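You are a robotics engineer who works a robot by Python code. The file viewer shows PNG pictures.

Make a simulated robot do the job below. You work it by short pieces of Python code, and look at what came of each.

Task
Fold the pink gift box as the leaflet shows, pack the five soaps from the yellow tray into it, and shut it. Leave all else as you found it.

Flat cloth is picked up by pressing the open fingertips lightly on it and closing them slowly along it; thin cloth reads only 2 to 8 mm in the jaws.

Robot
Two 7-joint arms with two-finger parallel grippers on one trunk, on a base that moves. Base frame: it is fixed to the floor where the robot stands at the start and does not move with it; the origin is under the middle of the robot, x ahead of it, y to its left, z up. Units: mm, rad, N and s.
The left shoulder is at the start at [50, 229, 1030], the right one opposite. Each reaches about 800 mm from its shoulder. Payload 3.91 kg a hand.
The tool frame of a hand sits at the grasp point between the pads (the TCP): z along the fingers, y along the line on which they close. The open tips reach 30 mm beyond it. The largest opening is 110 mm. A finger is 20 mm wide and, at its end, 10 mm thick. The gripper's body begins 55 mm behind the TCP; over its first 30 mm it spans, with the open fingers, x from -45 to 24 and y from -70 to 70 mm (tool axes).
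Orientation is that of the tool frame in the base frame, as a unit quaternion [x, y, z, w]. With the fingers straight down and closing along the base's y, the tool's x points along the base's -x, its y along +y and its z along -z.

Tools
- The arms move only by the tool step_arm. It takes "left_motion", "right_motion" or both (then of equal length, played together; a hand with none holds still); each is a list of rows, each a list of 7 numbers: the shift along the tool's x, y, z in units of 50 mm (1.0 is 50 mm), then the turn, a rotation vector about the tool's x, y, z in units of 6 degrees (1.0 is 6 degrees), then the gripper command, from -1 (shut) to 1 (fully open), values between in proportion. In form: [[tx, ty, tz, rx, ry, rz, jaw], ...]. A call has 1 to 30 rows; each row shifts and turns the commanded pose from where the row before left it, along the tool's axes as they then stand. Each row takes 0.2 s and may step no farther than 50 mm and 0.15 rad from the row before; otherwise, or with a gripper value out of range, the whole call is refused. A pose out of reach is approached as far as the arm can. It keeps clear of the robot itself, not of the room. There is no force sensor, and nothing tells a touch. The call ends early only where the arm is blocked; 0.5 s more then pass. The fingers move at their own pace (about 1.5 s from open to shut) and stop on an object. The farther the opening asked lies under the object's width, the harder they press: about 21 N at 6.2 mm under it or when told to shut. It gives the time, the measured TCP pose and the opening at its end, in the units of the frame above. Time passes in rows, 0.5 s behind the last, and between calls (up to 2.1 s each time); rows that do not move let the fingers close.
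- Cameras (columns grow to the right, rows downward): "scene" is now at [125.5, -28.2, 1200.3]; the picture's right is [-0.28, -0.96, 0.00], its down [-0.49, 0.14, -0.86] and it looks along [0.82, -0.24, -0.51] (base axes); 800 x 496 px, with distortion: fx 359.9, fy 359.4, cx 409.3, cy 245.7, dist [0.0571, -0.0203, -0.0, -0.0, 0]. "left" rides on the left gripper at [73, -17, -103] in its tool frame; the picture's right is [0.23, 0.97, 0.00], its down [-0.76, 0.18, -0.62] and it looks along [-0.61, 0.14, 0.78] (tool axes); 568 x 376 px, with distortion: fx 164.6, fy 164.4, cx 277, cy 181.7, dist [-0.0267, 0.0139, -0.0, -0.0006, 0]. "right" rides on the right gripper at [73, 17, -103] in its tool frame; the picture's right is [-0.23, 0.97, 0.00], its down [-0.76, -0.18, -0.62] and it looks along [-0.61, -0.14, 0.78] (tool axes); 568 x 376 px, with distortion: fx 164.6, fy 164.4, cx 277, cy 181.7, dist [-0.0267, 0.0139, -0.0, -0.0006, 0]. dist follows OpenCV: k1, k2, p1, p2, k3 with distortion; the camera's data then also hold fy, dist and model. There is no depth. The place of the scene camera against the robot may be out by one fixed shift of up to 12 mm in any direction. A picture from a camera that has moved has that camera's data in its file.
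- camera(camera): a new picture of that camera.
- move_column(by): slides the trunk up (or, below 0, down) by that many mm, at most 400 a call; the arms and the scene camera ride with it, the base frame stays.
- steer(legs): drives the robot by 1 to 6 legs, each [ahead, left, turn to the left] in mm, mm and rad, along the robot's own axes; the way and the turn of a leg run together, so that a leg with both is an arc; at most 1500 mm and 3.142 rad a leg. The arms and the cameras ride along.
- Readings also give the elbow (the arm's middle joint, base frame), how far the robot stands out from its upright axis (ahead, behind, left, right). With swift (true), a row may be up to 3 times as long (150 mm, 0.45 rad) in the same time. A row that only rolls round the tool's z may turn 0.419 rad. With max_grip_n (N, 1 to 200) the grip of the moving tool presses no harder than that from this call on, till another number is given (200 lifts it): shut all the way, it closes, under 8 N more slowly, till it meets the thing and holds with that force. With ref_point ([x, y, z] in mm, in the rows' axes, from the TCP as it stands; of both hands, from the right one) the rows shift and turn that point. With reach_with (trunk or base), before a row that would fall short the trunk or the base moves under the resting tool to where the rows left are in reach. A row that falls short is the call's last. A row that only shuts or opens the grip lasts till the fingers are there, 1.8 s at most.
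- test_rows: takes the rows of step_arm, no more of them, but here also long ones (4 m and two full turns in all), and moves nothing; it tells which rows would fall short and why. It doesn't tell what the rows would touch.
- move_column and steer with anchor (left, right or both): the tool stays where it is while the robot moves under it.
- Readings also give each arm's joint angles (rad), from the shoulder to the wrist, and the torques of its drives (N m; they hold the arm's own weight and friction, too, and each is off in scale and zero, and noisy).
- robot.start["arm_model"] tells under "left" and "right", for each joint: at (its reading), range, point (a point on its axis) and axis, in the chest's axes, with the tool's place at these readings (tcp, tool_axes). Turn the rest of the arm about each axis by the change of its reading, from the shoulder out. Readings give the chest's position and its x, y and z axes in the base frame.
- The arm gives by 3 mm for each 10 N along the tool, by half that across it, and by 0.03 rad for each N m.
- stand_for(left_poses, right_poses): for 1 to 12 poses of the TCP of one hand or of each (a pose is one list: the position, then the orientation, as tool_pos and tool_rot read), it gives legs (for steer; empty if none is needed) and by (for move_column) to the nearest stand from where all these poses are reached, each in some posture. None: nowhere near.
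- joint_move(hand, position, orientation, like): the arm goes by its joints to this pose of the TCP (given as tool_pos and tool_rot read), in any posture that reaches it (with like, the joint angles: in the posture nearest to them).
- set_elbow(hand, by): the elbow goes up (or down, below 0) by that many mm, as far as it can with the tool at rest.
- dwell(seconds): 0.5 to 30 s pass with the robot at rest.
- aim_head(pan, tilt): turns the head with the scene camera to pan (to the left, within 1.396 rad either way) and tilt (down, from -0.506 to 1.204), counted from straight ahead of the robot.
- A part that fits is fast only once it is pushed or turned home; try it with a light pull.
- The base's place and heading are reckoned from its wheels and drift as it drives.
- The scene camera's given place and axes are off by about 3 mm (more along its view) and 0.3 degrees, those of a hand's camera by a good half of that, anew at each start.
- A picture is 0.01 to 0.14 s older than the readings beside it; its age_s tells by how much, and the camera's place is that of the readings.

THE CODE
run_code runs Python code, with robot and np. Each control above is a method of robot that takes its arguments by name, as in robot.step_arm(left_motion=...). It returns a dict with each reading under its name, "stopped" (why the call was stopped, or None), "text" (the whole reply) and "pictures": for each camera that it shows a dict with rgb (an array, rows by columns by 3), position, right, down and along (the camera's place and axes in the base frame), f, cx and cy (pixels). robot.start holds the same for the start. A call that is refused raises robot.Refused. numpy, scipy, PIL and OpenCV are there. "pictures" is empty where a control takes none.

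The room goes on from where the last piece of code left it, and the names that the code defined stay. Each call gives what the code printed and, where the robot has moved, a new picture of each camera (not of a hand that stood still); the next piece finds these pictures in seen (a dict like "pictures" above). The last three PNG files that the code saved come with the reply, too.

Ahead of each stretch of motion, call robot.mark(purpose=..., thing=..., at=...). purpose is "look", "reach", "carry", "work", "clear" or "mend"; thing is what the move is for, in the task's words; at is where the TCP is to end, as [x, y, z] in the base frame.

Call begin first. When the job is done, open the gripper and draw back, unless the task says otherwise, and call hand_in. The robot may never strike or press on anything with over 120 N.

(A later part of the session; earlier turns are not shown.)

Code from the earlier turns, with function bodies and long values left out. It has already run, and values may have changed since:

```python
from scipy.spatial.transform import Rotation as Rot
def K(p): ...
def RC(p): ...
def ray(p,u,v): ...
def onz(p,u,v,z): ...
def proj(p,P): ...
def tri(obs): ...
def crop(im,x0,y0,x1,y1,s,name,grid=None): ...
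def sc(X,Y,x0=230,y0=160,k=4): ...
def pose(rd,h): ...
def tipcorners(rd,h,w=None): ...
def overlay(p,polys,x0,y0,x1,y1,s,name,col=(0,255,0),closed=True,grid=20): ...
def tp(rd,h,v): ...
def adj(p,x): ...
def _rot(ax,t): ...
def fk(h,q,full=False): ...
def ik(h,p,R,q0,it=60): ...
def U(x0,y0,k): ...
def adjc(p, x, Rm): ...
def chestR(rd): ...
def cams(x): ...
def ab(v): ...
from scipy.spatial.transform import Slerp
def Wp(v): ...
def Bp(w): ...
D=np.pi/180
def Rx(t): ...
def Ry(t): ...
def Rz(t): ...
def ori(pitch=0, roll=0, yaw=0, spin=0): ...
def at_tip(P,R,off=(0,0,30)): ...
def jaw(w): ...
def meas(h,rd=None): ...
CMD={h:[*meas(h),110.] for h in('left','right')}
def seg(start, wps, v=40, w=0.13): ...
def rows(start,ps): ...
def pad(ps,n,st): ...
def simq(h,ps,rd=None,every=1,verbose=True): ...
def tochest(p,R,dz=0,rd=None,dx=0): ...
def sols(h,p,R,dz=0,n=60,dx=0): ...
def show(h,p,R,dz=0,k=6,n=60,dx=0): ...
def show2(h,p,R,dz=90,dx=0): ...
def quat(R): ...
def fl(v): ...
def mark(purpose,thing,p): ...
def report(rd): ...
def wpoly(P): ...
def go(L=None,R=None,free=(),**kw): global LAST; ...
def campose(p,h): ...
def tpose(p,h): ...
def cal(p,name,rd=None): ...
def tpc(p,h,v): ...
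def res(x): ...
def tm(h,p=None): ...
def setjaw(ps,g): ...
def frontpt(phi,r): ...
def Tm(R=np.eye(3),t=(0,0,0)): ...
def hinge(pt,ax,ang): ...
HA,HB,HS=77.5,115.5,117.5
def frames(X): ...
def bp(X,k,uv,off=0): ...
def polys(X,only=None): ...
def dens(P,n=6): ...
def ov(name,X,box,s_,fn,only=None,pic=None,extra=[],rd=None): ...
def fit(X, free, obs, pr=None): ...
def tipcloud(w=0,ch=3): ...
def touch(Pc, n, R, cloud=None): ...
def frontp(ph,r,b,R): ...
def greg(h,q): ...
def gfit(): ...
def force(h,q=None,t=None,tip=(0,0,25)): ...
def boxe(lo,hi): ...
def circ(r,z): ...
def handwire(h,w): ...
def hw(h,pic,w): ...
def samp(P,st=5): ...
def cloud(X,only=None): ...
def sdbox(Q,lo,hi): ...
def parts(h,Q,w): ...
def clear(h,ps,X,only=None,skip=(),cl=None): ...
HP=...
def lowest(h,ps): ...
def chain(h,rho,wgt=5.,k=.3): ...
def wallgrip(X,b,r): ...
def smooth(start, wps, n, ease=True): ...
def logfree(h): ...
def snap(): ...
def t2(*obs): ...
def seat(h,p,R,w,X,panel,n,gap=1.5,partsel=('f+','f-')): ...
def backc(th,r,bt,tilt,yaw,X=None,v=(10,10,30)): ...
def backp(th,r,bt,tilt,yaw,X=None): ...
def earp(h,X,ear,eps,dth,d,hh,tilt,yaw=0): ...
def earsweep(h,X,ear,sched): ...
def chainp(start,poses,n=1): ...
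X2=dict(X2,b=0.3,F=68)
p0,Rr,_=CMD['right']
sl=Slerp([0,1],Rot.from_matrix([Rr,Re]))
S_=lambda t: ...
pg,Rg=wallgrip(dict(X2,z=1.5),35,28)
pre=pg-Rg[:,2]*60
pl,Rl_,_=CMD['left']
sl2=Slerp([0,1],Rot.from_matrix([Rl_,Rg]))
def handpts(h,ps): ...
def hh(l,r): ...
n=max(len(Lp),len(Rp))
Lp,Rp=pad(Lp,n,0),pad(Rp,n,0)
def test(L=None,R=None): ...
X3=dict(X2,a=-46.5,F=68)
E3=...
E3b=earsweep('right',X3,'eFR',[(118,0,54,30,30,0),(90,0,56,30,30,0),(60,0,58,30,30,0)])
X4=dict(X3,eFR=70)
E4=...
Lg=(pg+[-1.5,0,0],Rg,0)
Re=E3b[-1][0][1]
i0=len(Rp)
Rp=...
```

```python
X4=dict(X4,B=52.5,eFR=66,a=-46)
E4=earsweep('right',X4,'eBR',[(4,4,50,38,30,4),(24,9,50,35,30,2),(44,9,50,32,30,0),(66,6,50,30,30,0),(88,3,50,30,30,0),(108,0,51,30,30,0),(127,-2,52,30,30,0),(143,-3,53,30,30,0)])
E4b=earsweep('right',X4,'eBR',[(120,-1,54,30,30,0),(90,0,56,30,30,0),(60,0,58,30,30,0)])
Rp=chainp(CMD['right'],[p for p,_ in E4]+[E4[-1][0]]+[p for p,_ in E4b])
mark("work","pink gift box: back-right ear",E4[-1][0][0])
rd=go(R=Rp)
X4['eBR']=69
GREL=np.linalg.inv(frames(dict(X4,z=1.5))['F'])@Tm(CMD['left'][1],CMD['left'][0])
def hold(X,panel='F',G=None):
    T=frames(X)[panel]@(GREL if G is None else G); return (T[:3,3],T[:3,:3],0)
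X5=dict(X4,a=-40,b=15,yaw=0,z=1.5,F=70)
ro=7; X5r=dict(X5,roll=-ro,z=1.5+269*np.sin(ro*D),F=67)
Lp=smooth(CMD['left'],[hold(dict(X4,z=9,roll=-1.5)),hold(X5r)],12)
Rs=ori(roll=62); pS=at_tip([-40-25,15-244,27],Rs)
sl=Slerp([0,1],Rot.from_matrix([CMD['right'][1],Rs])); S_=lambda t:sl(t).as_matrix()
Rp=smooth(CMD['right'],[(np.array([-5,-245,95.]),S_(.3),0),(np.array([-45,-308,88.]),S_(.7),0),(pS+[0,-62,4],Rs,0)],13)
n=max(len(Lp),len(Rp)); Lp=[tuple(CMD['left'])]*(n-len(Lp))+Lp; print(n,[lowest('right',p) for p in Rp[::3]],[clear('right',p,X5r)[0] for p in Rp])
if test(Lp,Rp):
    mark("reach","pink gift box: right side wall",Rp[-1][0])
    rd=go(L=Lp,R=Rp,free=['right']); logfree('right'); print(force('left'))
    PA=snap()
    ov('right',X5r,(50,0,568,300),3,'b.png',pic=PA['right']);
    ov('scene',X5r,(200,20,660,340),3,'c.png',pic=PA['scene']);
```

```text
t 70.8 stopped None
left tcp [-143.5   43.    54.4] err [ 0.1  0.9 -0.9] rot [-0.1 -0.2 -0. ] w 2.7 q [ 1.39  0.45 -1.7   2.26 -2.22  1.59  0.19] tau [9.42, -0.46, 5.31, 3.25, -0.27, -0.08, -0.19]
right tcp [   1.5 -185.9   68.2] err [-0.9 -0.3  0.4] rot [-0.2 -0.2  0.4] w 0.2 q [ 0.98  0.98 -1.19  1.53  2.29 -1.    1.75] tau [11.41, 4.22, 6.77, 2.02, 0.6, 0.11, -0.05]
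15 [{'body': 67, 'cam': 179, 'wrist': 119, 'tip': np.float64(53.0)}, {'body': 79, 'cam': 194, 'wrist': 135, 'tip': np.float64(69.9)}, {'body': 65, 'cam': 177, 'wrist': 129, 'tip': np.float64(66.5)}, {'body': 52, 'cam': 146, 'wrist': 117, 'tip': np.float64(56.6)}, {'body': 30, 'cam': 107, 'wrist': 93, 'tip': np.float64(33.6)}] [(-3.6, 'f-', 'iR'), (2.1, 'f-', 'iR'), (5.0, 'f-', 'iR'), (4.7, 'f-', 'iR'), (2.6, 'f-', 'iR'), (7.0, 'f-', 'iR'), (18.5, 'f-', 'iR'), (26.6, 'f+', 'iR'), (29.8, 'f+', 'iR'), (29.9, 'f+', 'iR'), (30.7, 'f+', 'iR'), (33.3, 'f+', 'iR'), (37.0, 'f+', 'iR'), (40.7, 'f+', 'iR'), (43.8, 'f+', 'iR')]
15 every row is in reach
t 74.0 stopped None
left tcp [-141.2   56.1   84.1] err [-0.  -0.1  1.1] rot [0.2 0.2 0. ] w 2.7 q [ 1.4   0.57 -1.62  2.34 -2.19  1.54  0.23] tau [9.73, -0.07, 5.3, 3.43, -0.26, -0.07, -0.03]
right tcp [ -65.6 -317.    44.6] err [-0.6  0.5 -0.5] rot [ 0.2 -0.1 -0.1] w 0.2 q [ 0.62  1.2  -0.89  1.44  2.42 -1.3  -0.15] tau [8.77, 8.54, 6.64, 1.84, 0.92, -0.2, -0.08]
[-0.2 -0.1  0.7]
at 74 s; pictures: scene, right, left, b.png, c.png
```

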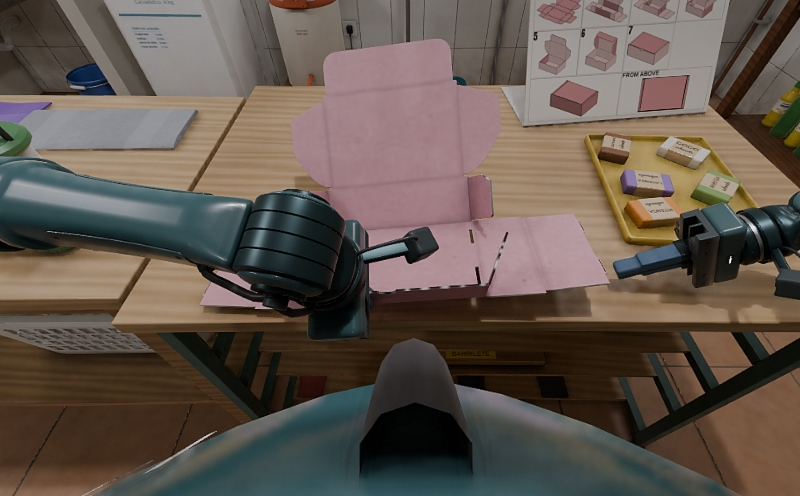

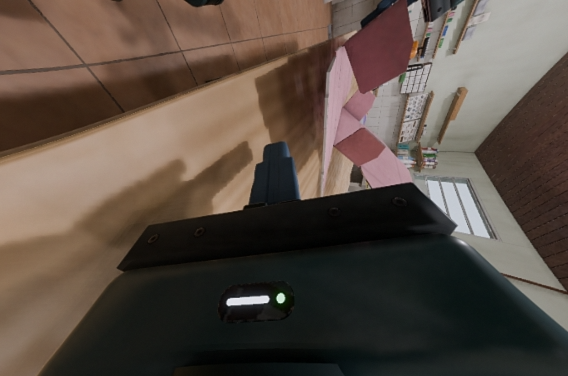

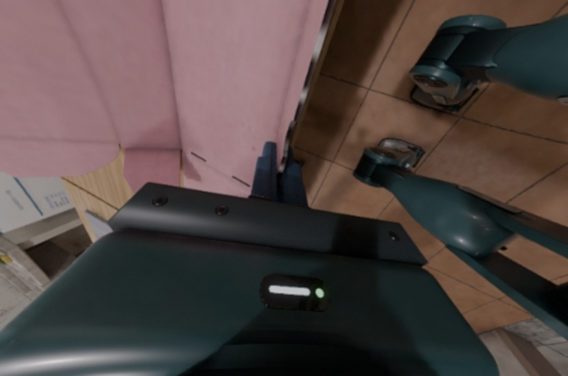

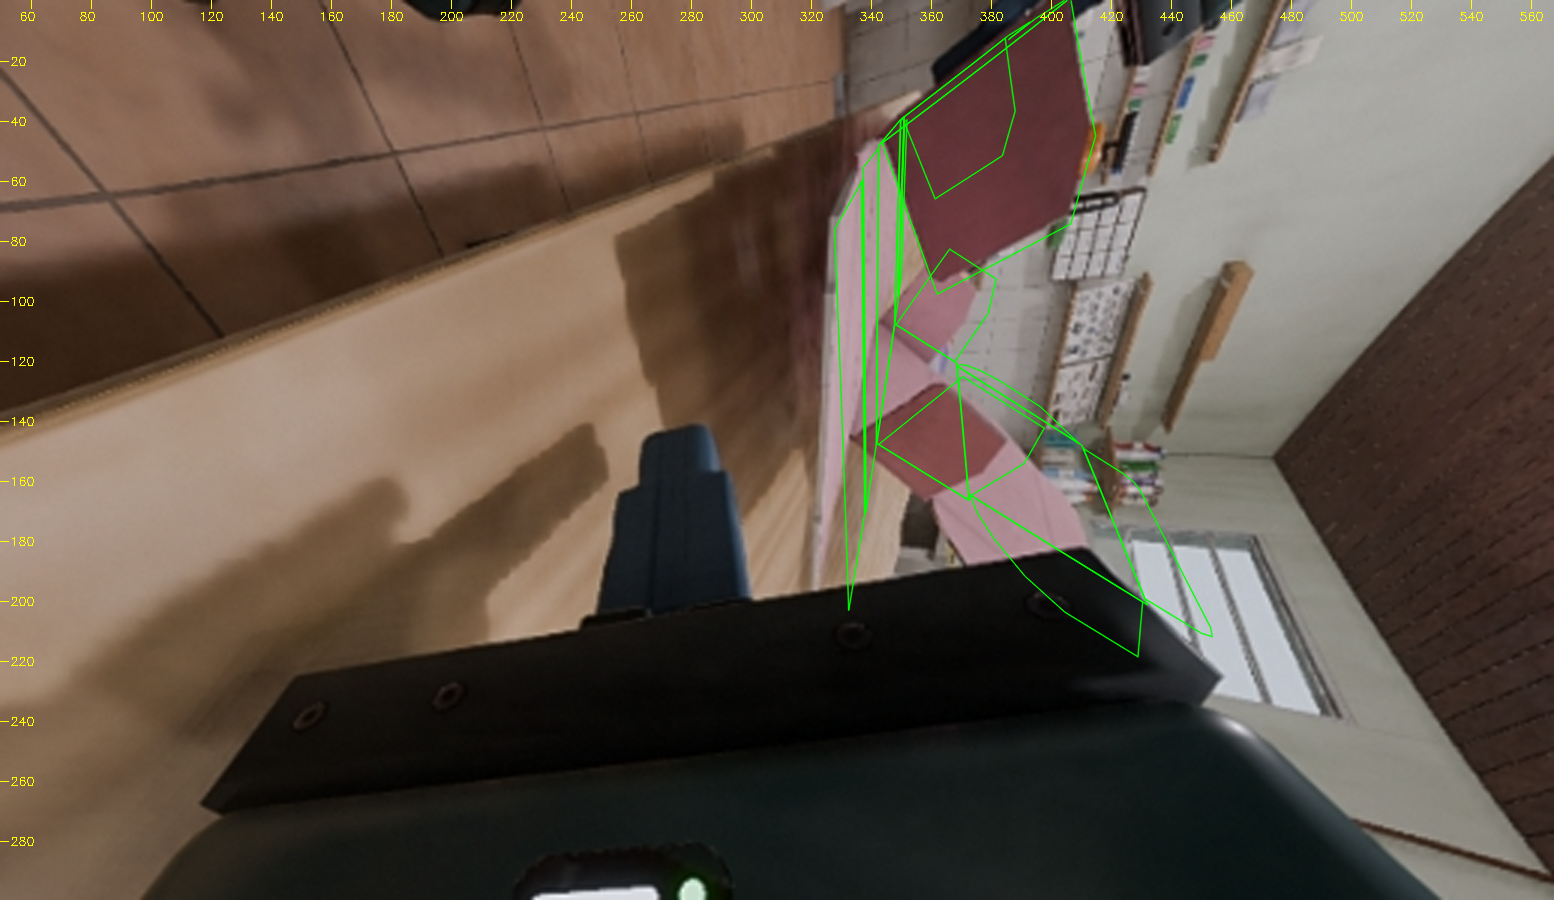

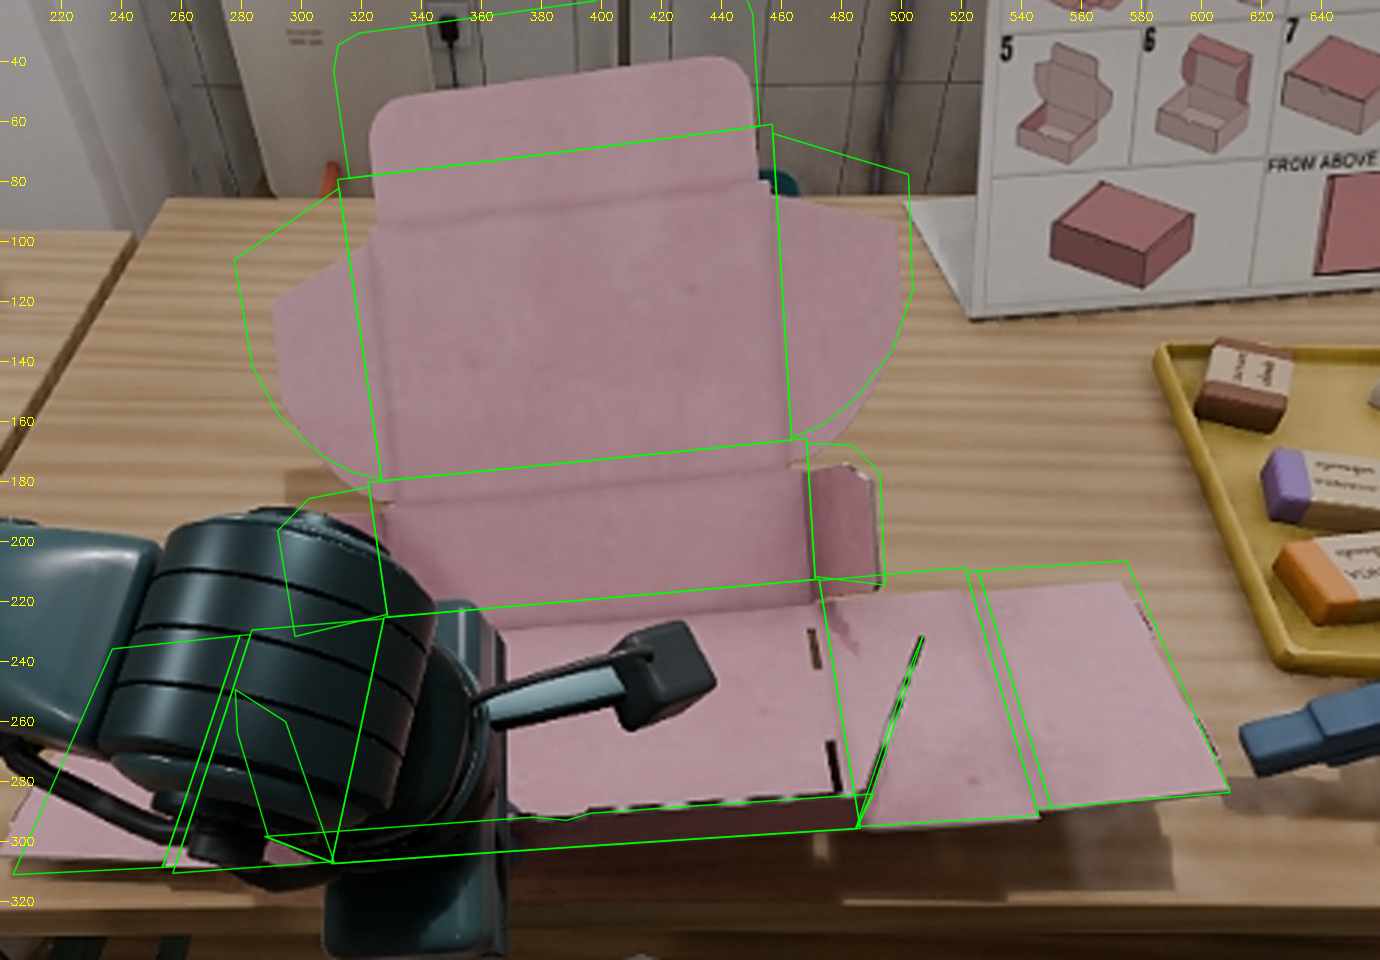

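```python
def sidep(h,X,th,r,u,roll,w=0,top=0):
    sg=1 if h=='left' else -1; n_='L' if sg>0 else 'R'; Xe=dict(X,**{'o'+n_:th,'s'+n_:top}); T=frames(Xe)['i'+n_]
    R=ori(roll=-sg*roll,yaw=X['yaw']); p=at_tip((T@[u,sg*(HS+r),-12,1])[:3],R)
    return (seat(h,p,R,w,Xe,'i'+n_,T[:3,2],gap=2.0),R,w),Xe
Rin=seg(CMD['right'],[(pS,Rs,0,3)])
X5=dict(X5,z=2.0)
SW=[sidep('right',X5,th,r,-25,ro_,top=2) for th,r,ro_ in[(24,126,62),(34,125,61),(45,124,58),(56,123,55),(67,122,52),(78,122,49),(88,122,46),(97,122,44),(104,122,42)]]
Lh=hold(dict(X5,z=0.0))
Lp=[tuple(CMD['left'])]*3+seg(CMD['left'],[(*Lh,4)])
Rp=Rin+seg(Rin[-1],[(*SW[0][0],4)])+chainp(SW[0][0],[p for p,_ in SW[1:]])
print([p[0].round() for p in Rp]); print([hh(Lh,p) for p in Rp])
back=[sidep('right',X5,th,r,-25,ro_,top=2)[0] for th,r,ro_ in[(90,122,42),(74,122,42),(58,122,42),(44,122,42)]]
if test(Lp,Rp):
    mark("work","pink gift box: right side wall",Rp[-1][0])
    rd=go(L=Lp,R=Rp); print(force('right'),force('left'))
    PA=snap()
    ov('right',dict(X5,oR=104,eFR=105,eBR=105),(50,0,568,300),3,'b.png',pic=PA['right']);
    ov('scene',dict(X5,oR=104,eFR=105,eBR=105),(200,20,660,340),3,'c.png',pic=PA['scene']);
```

```text
[array([ -65., -297.,   44.]), array([ -65., -276.,   42.]), array([ -65., -255.,   41.]), array([ -65., -254.,   44.]), array([ -65., -253.,   47.]), array([ -65., -252.,   50.]), array([ -65., -251.,   53.]), array([ -65., -240.,   77.]), array([ -65., -223.,   99.]), array([ -65., -204.,  116.]), array([ -65., -182.,  130.]), array([ -65., -158.,  140.]), array([ -65., -134.,  145.]), array([ -65., -114.,  146.]), array([-65., -98., 144.])]
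[258, 242, 226, 223, 221, 219, 216, 196, 175, 154, 133, 113, 96, 84, 78]
15 every row is in reach
t 77.4 stopped None
left tcp [-138.6   50.9   54.2] err [-0.2  0.9 -0.4] rot [ 0.2 -0.1  0.4] w 2.7 q [ 1.39  0.47 -1.69  2.23 -2.17  1.59  0.22] tau [8.72, -1.25, 4.51, 3.21, -0.04, -0.12, -0.22]
right tcp [-62.9 -98.8 144.3] err [ 2.1 -0.6  0.1] rot [-0.3 -0.  -0.1] w 0.2 q [ 1.13  0.87 -1.1   1.94  1.76 -1.18  0.95] tau [11.72, 1.3, 6.96, 1.23, 0.58, 0.75, -0.09]
[0.2 1.6 1.8] [ 0.3 -1.  -3.4]
at 77 s; pictures: scene, right, left, b.png, c.png
```

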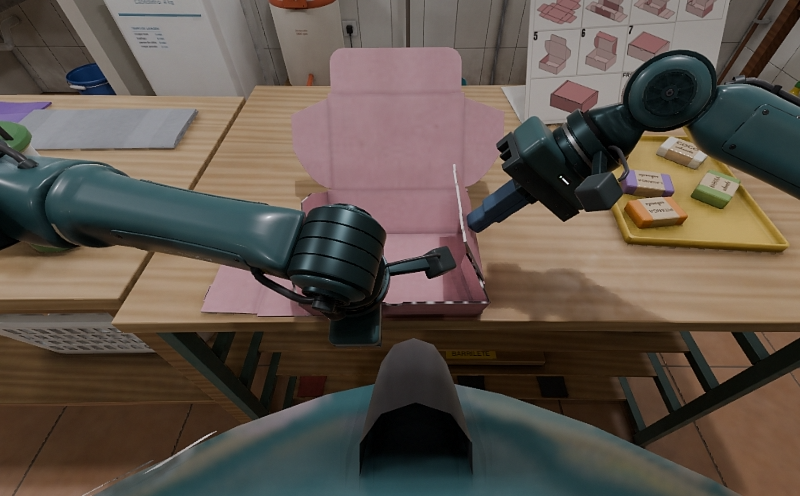

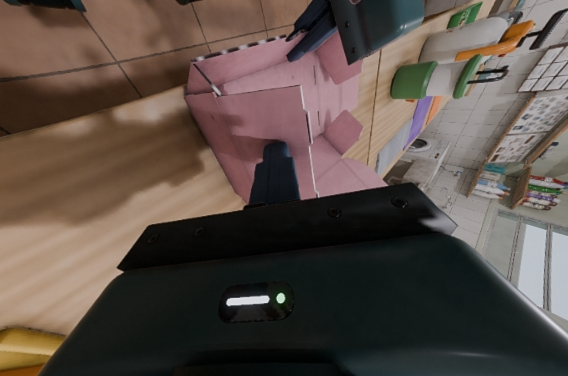

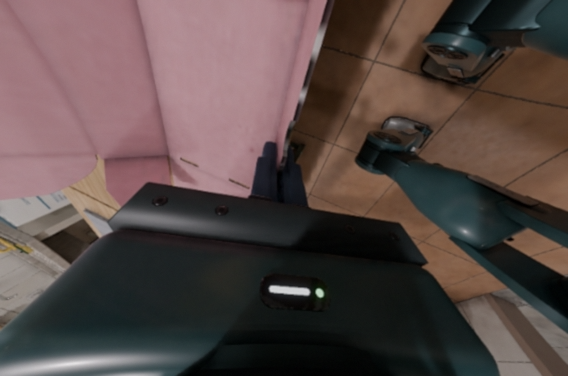

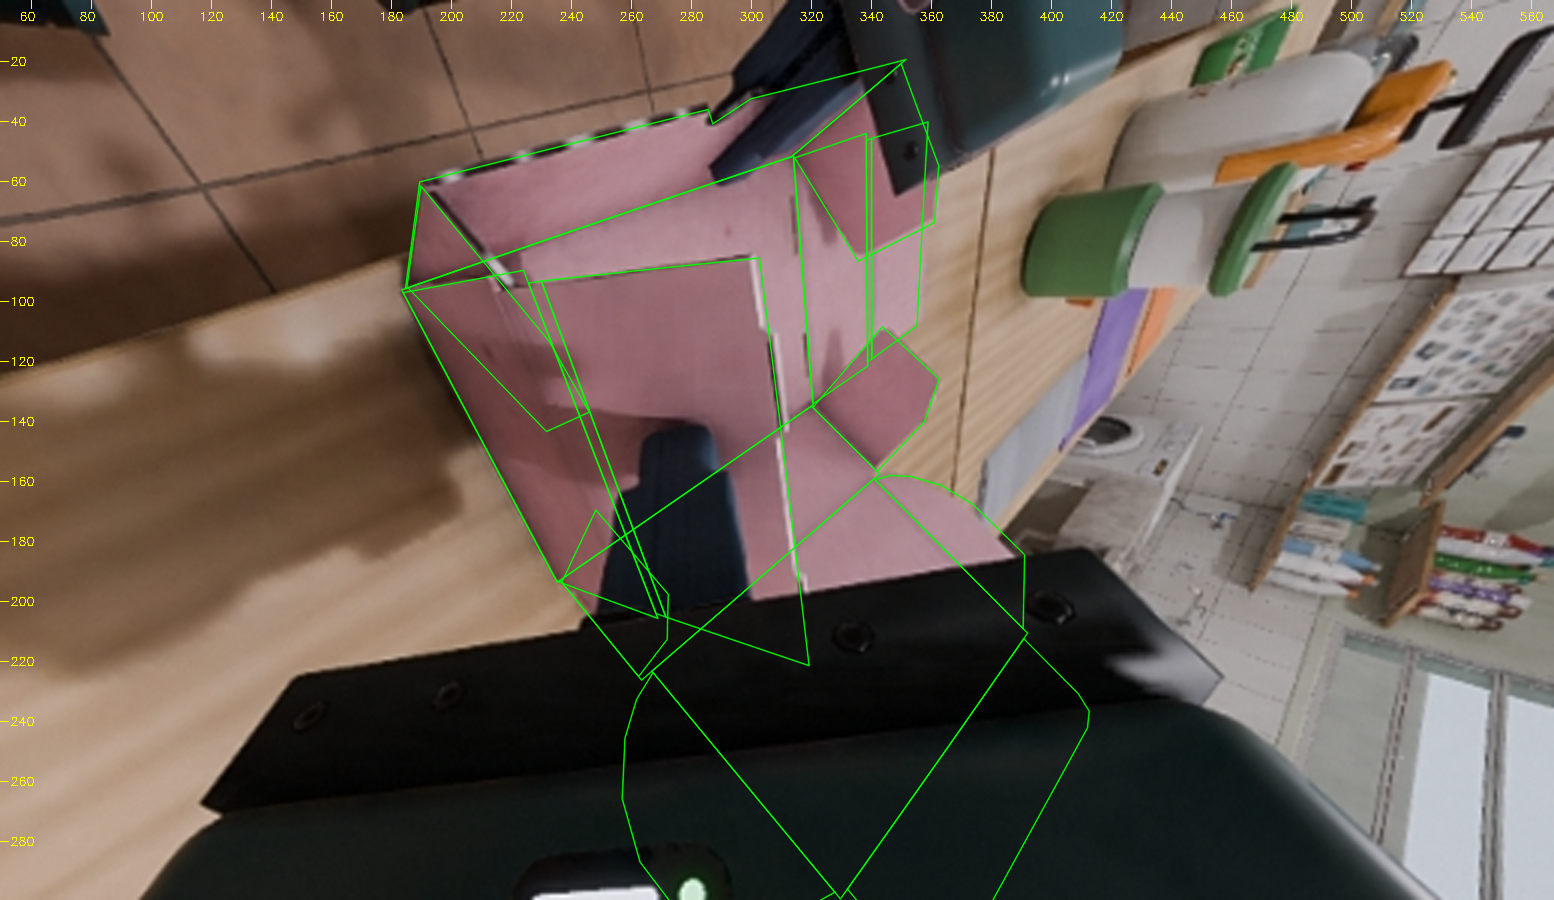

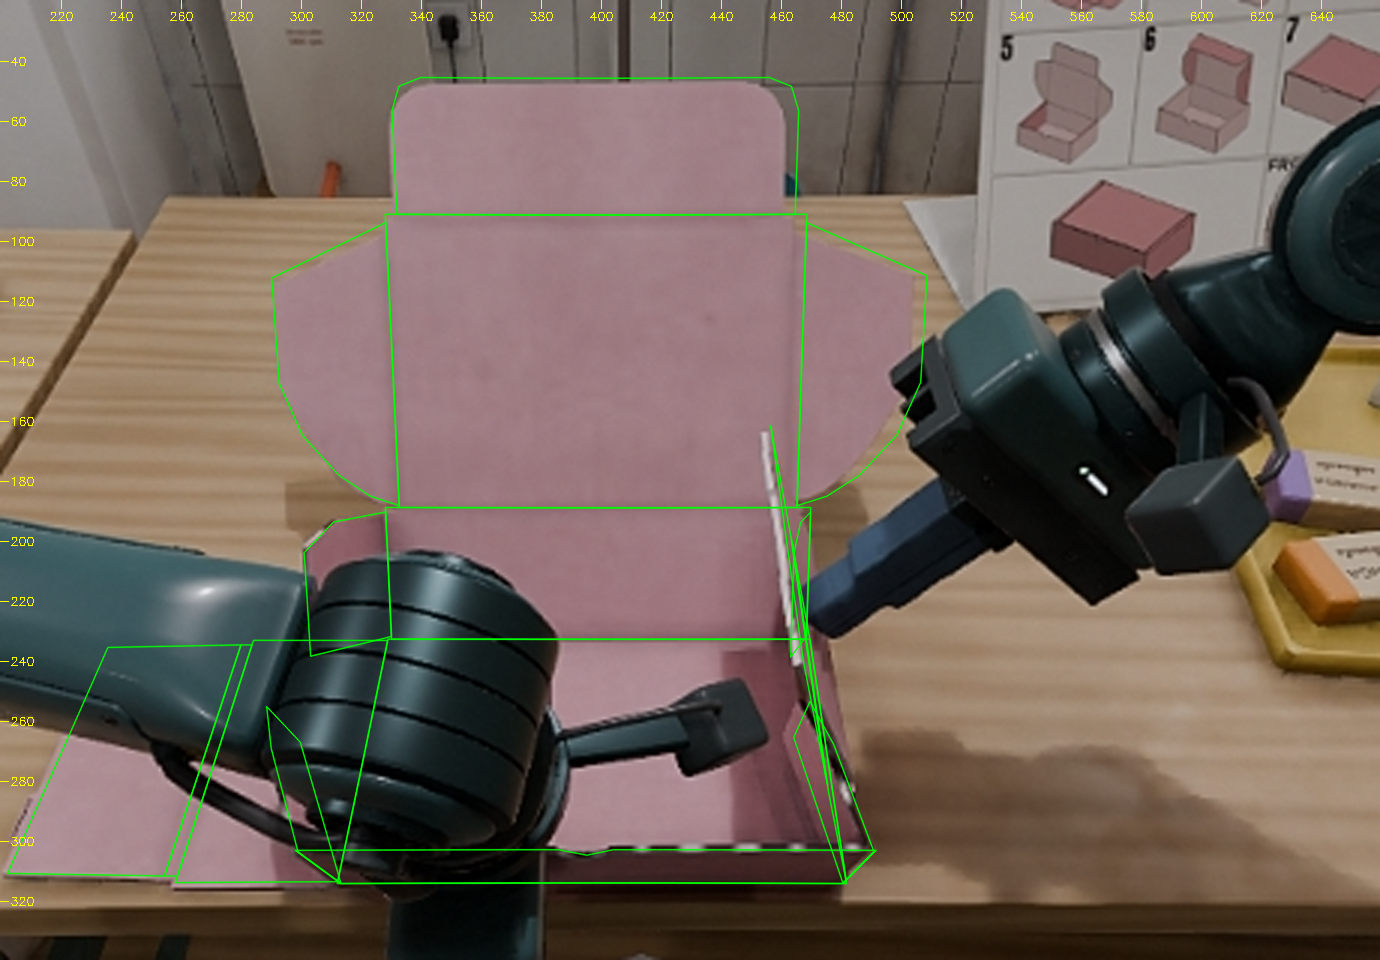

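```python
back=[sidep('right',X5,th,r,-25,ro_,top=8)[0] for th,r,ro_ in[(86,122,42),(70,122,42),(56,122,42),(44,122,42)]]
Rp=chainp(CMD['right'],back)
mark("clear","pink gift box: right side wall",Rp[-1][0])
rd=go(R=Rp); print(force('right'),force('left'))
p0,Rr,_=CMD['left']; RH=ori(spin=90); pH=at_tip([-40+14,15+138,100],RH)
Lp=[(p0,Rr,26)]+seg((p0,Rr,26),[(p0-Rr[:,2]*58,Rr,26,2)])
Lp+=setjaw(smooth(Lp[-1],[(np.array([-125,85,140.]),ori(pitch=12,spin=90),110),(pH,RH,110)],7),110)
X6=dict(X5,B=50,F=67,oR=46,sR=8,eFL=67,eBL=69)
print([clear('left',p,X6)[0] for p in Lp[2:]])
if test(L=Lp):
    mark("reach","pink gift box: left ears",pH)
    rd=go(L=Lp,free=['left','right']); logfree('left')
    PA=snap()
    ov('left',X6,(100,0,500,240),4,'a.png',pic=PA['left'],only=['eFL','eBL','base','F','B']);
    ov('right',X6,(150,0,500,240),4,'b.png',pic=PA['right']);
    ov('scene',X6,(200,120,600,340),4,'c.png',pic=PA['scene']);
```

```text
t 78.6 stopped None
left tcp [-138.7   50.7   54.1] err [-0.4  0.8 -0.5] rot [-0.1 -0.1  0.3] w 2.7 q [ 1.4   0.47 -1.69  2.24 -2.16  1.59  0.22] tau [8.99, -1.31, 4.48, 2.76, 0.18, 0.1, -0.21]
right tcp [ -62.6 -218.2  104.9] err [ 2.4 -0.8  0.8] rot [ 0.1 -0.  -0. ] w 0.2 q [ 0.98  1.15 -1.05  1.86  1.96 -1.19  0.53] tau [9.67, 4.85, 6.76, 1.67, 0.46, 0.11, -0.07]
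[-0.6 -0.6  1.1] [-0.2  0.1 -3.1]
[(16.5, 'f+', 'F'), (45.3, 'f+', 'F'), (40.2, 'f+', 'F'), (33.8, 'f+', 'F'), (30.3, 'f+', 'eFL'), (22.4, 'f+', 'eFL'), (17.0, 'f-', 'eBL'), (14.9, 'f-', 'eBL')]
10 every row is in reach
t 81.4 stopped None
left tcp [-27.2 154.1 130.1] err [-1.2  1.1  0.1] rot [-0.2  0.1  0. ] w 109.9 q [ 1.51  0.69 -1.46  1.75 -1.6   1.65 -0.51] tau [12.05, -0.77, 6.34, 2.75, 0.18, 0.04, -0.1]
right tcp [ -62.5 -218.5  104.5] err [ 2.5 -1.1  0.4] rot [-0.   0.1  0. ] w 0.2 q [ 0.98  1.15 -1.05  1.85  1.96 -1.19  0.53] tau [10.07, 3.96, 6.79, 1.31, 0.6, 0.11, -0.07]
at 81 s; pictures: scene, right, left, a.png, b.png, c.png
```

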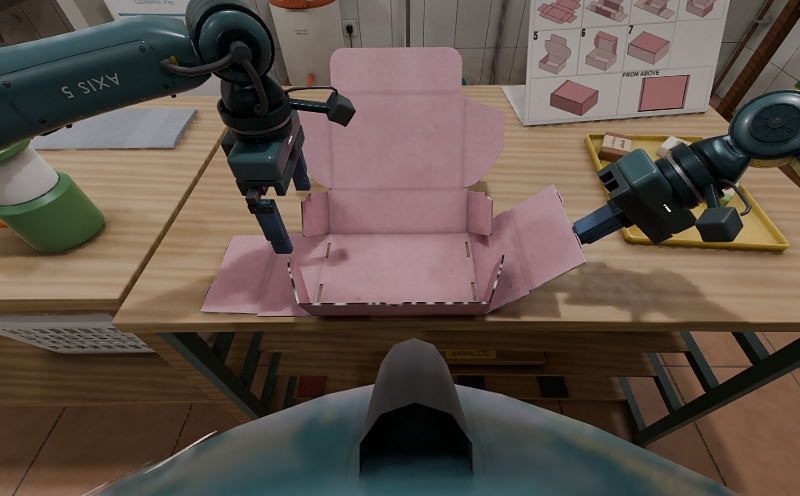

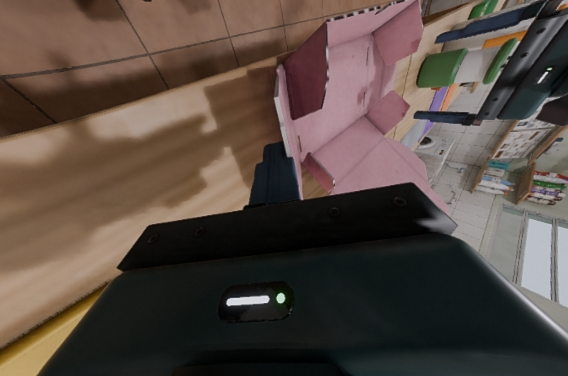

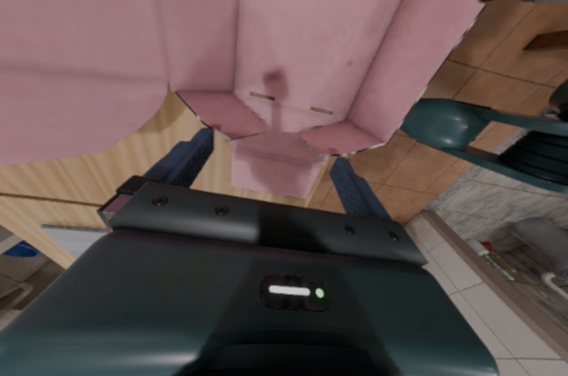

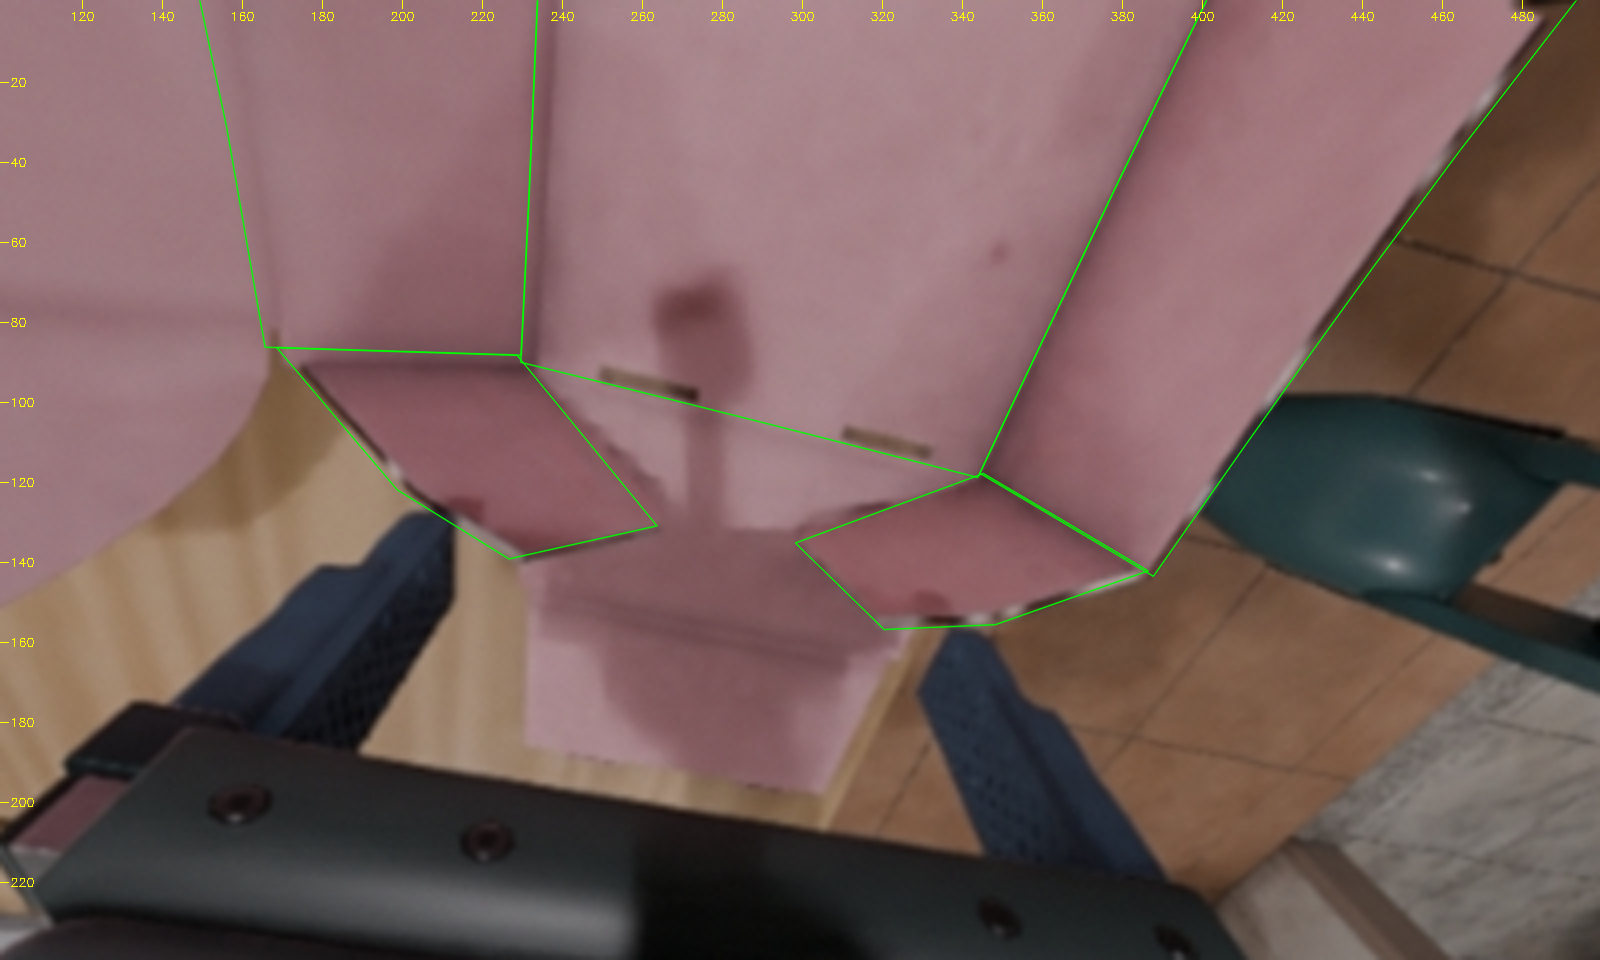

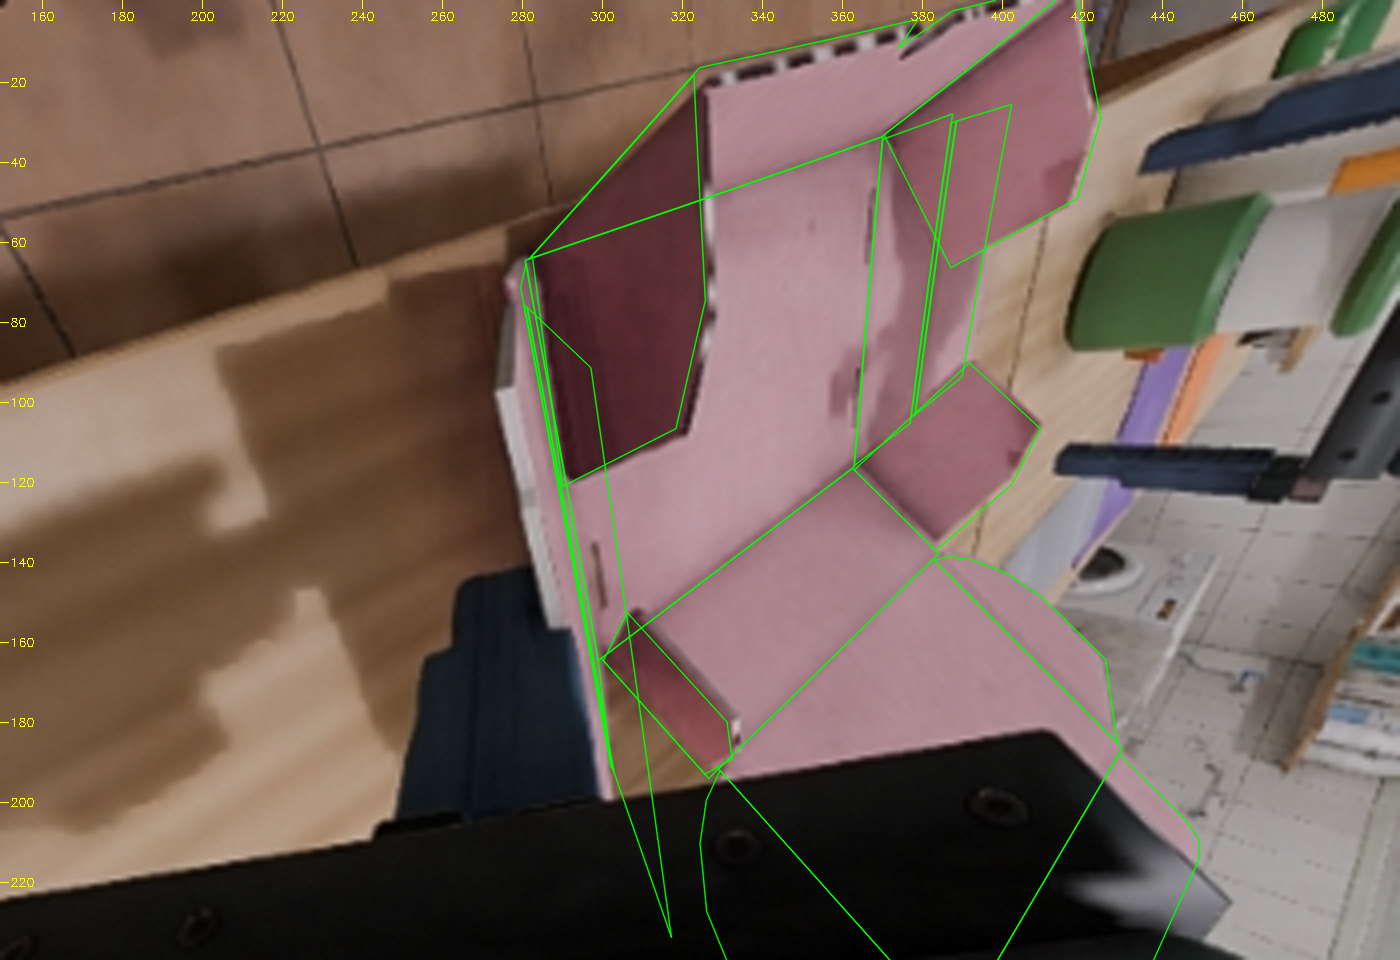

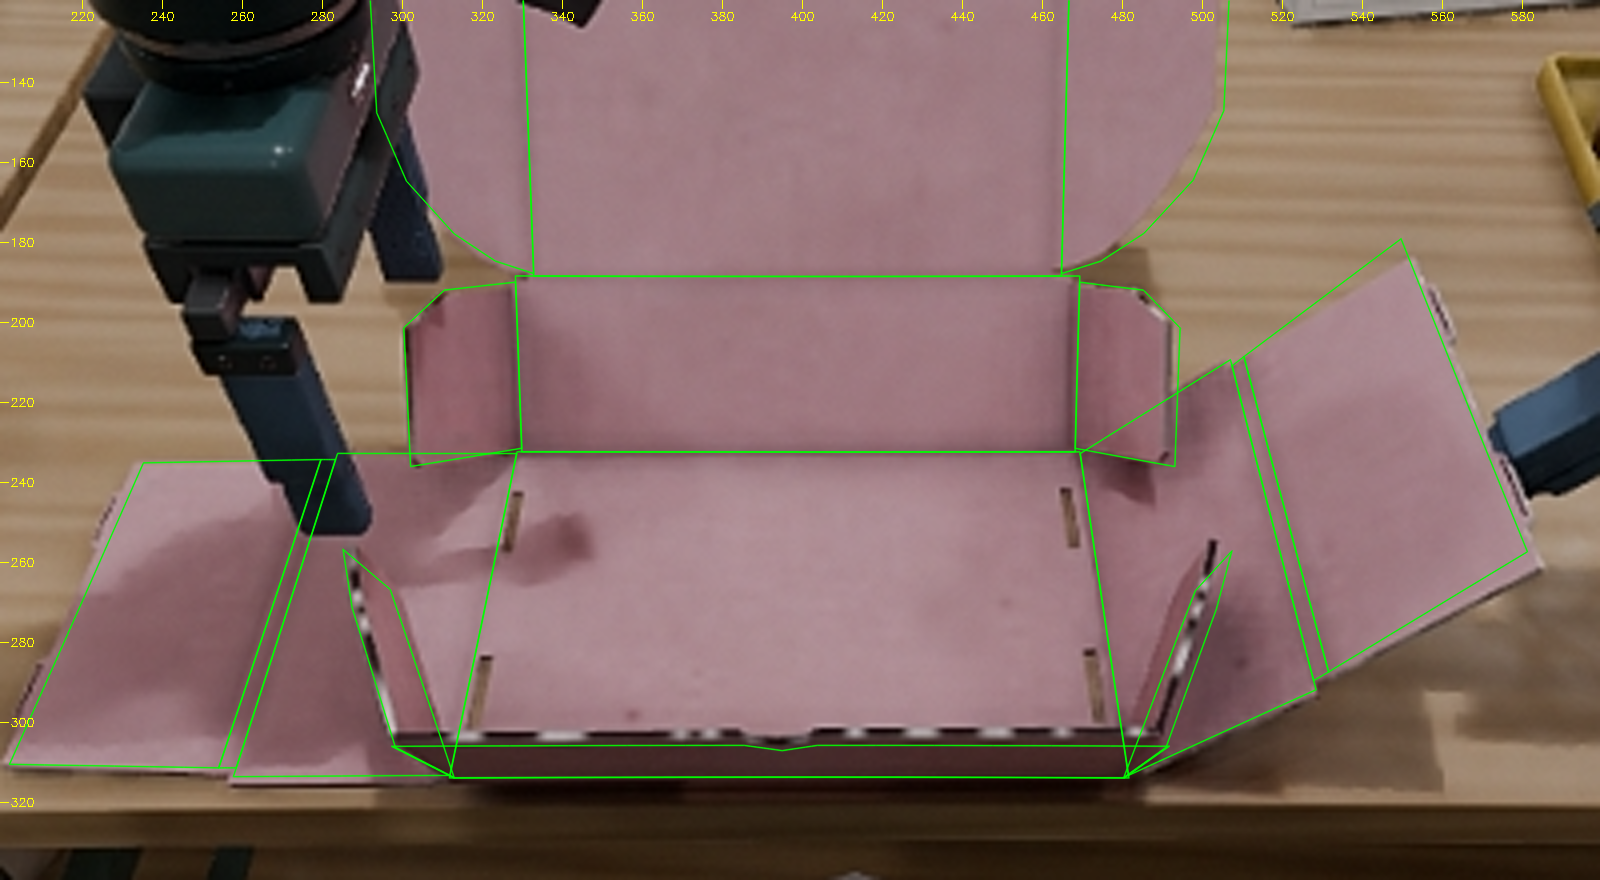

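```python
cS,cL,cR=[cal(PA[n],n) for n in('scene','left','right')]
a_=U(100,0,4); b_=U(150,0,4); c_=U(200,120,4)
for k,obs,m in [('back tip',[(cL,*a_(520,559)),(cR,*b_(1040,427)),(cS,*c_(406,331))],bp(X6,'eBL',(131,188))),('back peak',[(cL,*a_(400,482)),(cR,*b_(1012,484)),(cS,*c_(444,293))],bp(X6,'eBL',(144.5,163))),
   ('front tip',[(cL,*a_(886,622)),(cR,*b_(1076,198)),(cS,*c_(356,562))],bp(X6,'eFL',(-131,188))),('front peak',[(cL,*a_(995,618)),(cR,*b_(1099,118))],bp(X6,'eFL',(-144.5,163))),
   ('R front tip',[(cR,*b_(686,433)),(cS,*c_(1214,541))],bp(X6,'eFR',(-131,-188)))]:
    print(k,t2(*obs),m.round(1))
q,R=tm('left',PA['left']); print(q,CMD['left'][0])
for nm,uv,v in(('Lb tip in R cam',b_(1058,460),(0,-60,30)),('Lf tip in R cam',b_(1143,160),(0,60,30))): print(nm,proj(cR,Wp(q+R@np.array(v,float))),uv)
```

```text
back tip (array([ 18.1, 155.4,  86.6]), [array([-0.7, -0.7]), array([ 0.1, -0.4]), array([-0.2, -0.1])]) [ 20.  156.5  86.5]
back peak (array([ 45.7, 146.5,  81.8]), [array([0.2, 1. ]), array([-0.3, -0.2]), array([ 0.5, -0.4])]) [ 46.6 147.5  81.8]
front tip (array([-78.1, 156.2,  75.8]), [array([ 1.1, -0.8]), array([-1.2, -0.3]), array([-1.2, -1.9])]) [-77.  158.8  77.3]
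front peak (array([-103.3,  147.7,   80.4]), [array([0.3, 0.2]), array([-0.3,  0.3])]) [-103.4  149.1   80.8]
R front tip (array([ -74.1, -125.1,   77. ]), [array([0.4, 0.4]), array([0.1, 0.4])]) [ -77.4 -130.    77.1]
[-26.524 153.128 129.557] [-26. 153. 130.]
Lb tip in R cam [[414.716 114.151]] (414.125, 114.625)
Lf tip in R cam [[437.173  38.913]] (435.375, 39.625)
at 81 s; pictures: none, as the robot has not moved
```

```python
ac,bh=-41,151.5
def h1(c,w,z): return (at_tip([ac+c,bh,z],RH),RH,w)
Lp=[h1(15,110,93),h1(15,110,87),h1(14,110,84),h1(9,106,82.6),h1(4,101,81.3),h1(0,94,79.8),h1(0,87,78.4),h1(0,79,76.8)]
mark("work","pink gift box: hold front and back walls upright by their ears",Lp[-1][0])
rd=go(L=Lp); print(force('left'))
PA=snap(); X7=dict(X6,a=-41,b=14,B=73,F=73,eFL=68)
ov('left',X7,(150,40,450,220),5,'a.png',pic=PA['left'],only=['eFL','eBL','base','F','B']);
ov('right',X7,(260,0,480,200),5,'b.png',pic=PA['right'],only=['eFL','eBL','eFR','eBR']);
```

```text
t 83.3 stopped None
left tcp [-40.3 152.7 109.5] err [0.7 1.2 2.7] rot [-0.2 -0.4  0.3] w 78.6 q [ 1.47  0.71 -1.48  1.82 -1.64  1.61 -0.46] tau [9.53, -0.98, 4.78, 2.28, 0.28, -0.11, -0.17]
right tcp [ -62.9 -218.6  104.8] err [ 2.1 -1.1  0.7] rot [-0.1 -0.  -0. ] w 0.2 q [ 0.98  1.15 -1.05  1.85  1.96 -1.19  0.53] tau [9.69, 4.32, 6.78, 1.33, 0.56, 0.2, -0.08]
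[-0.1 -0.9 -5.3]
at 83 s; pictures: scene, left, a.png, b.png
```

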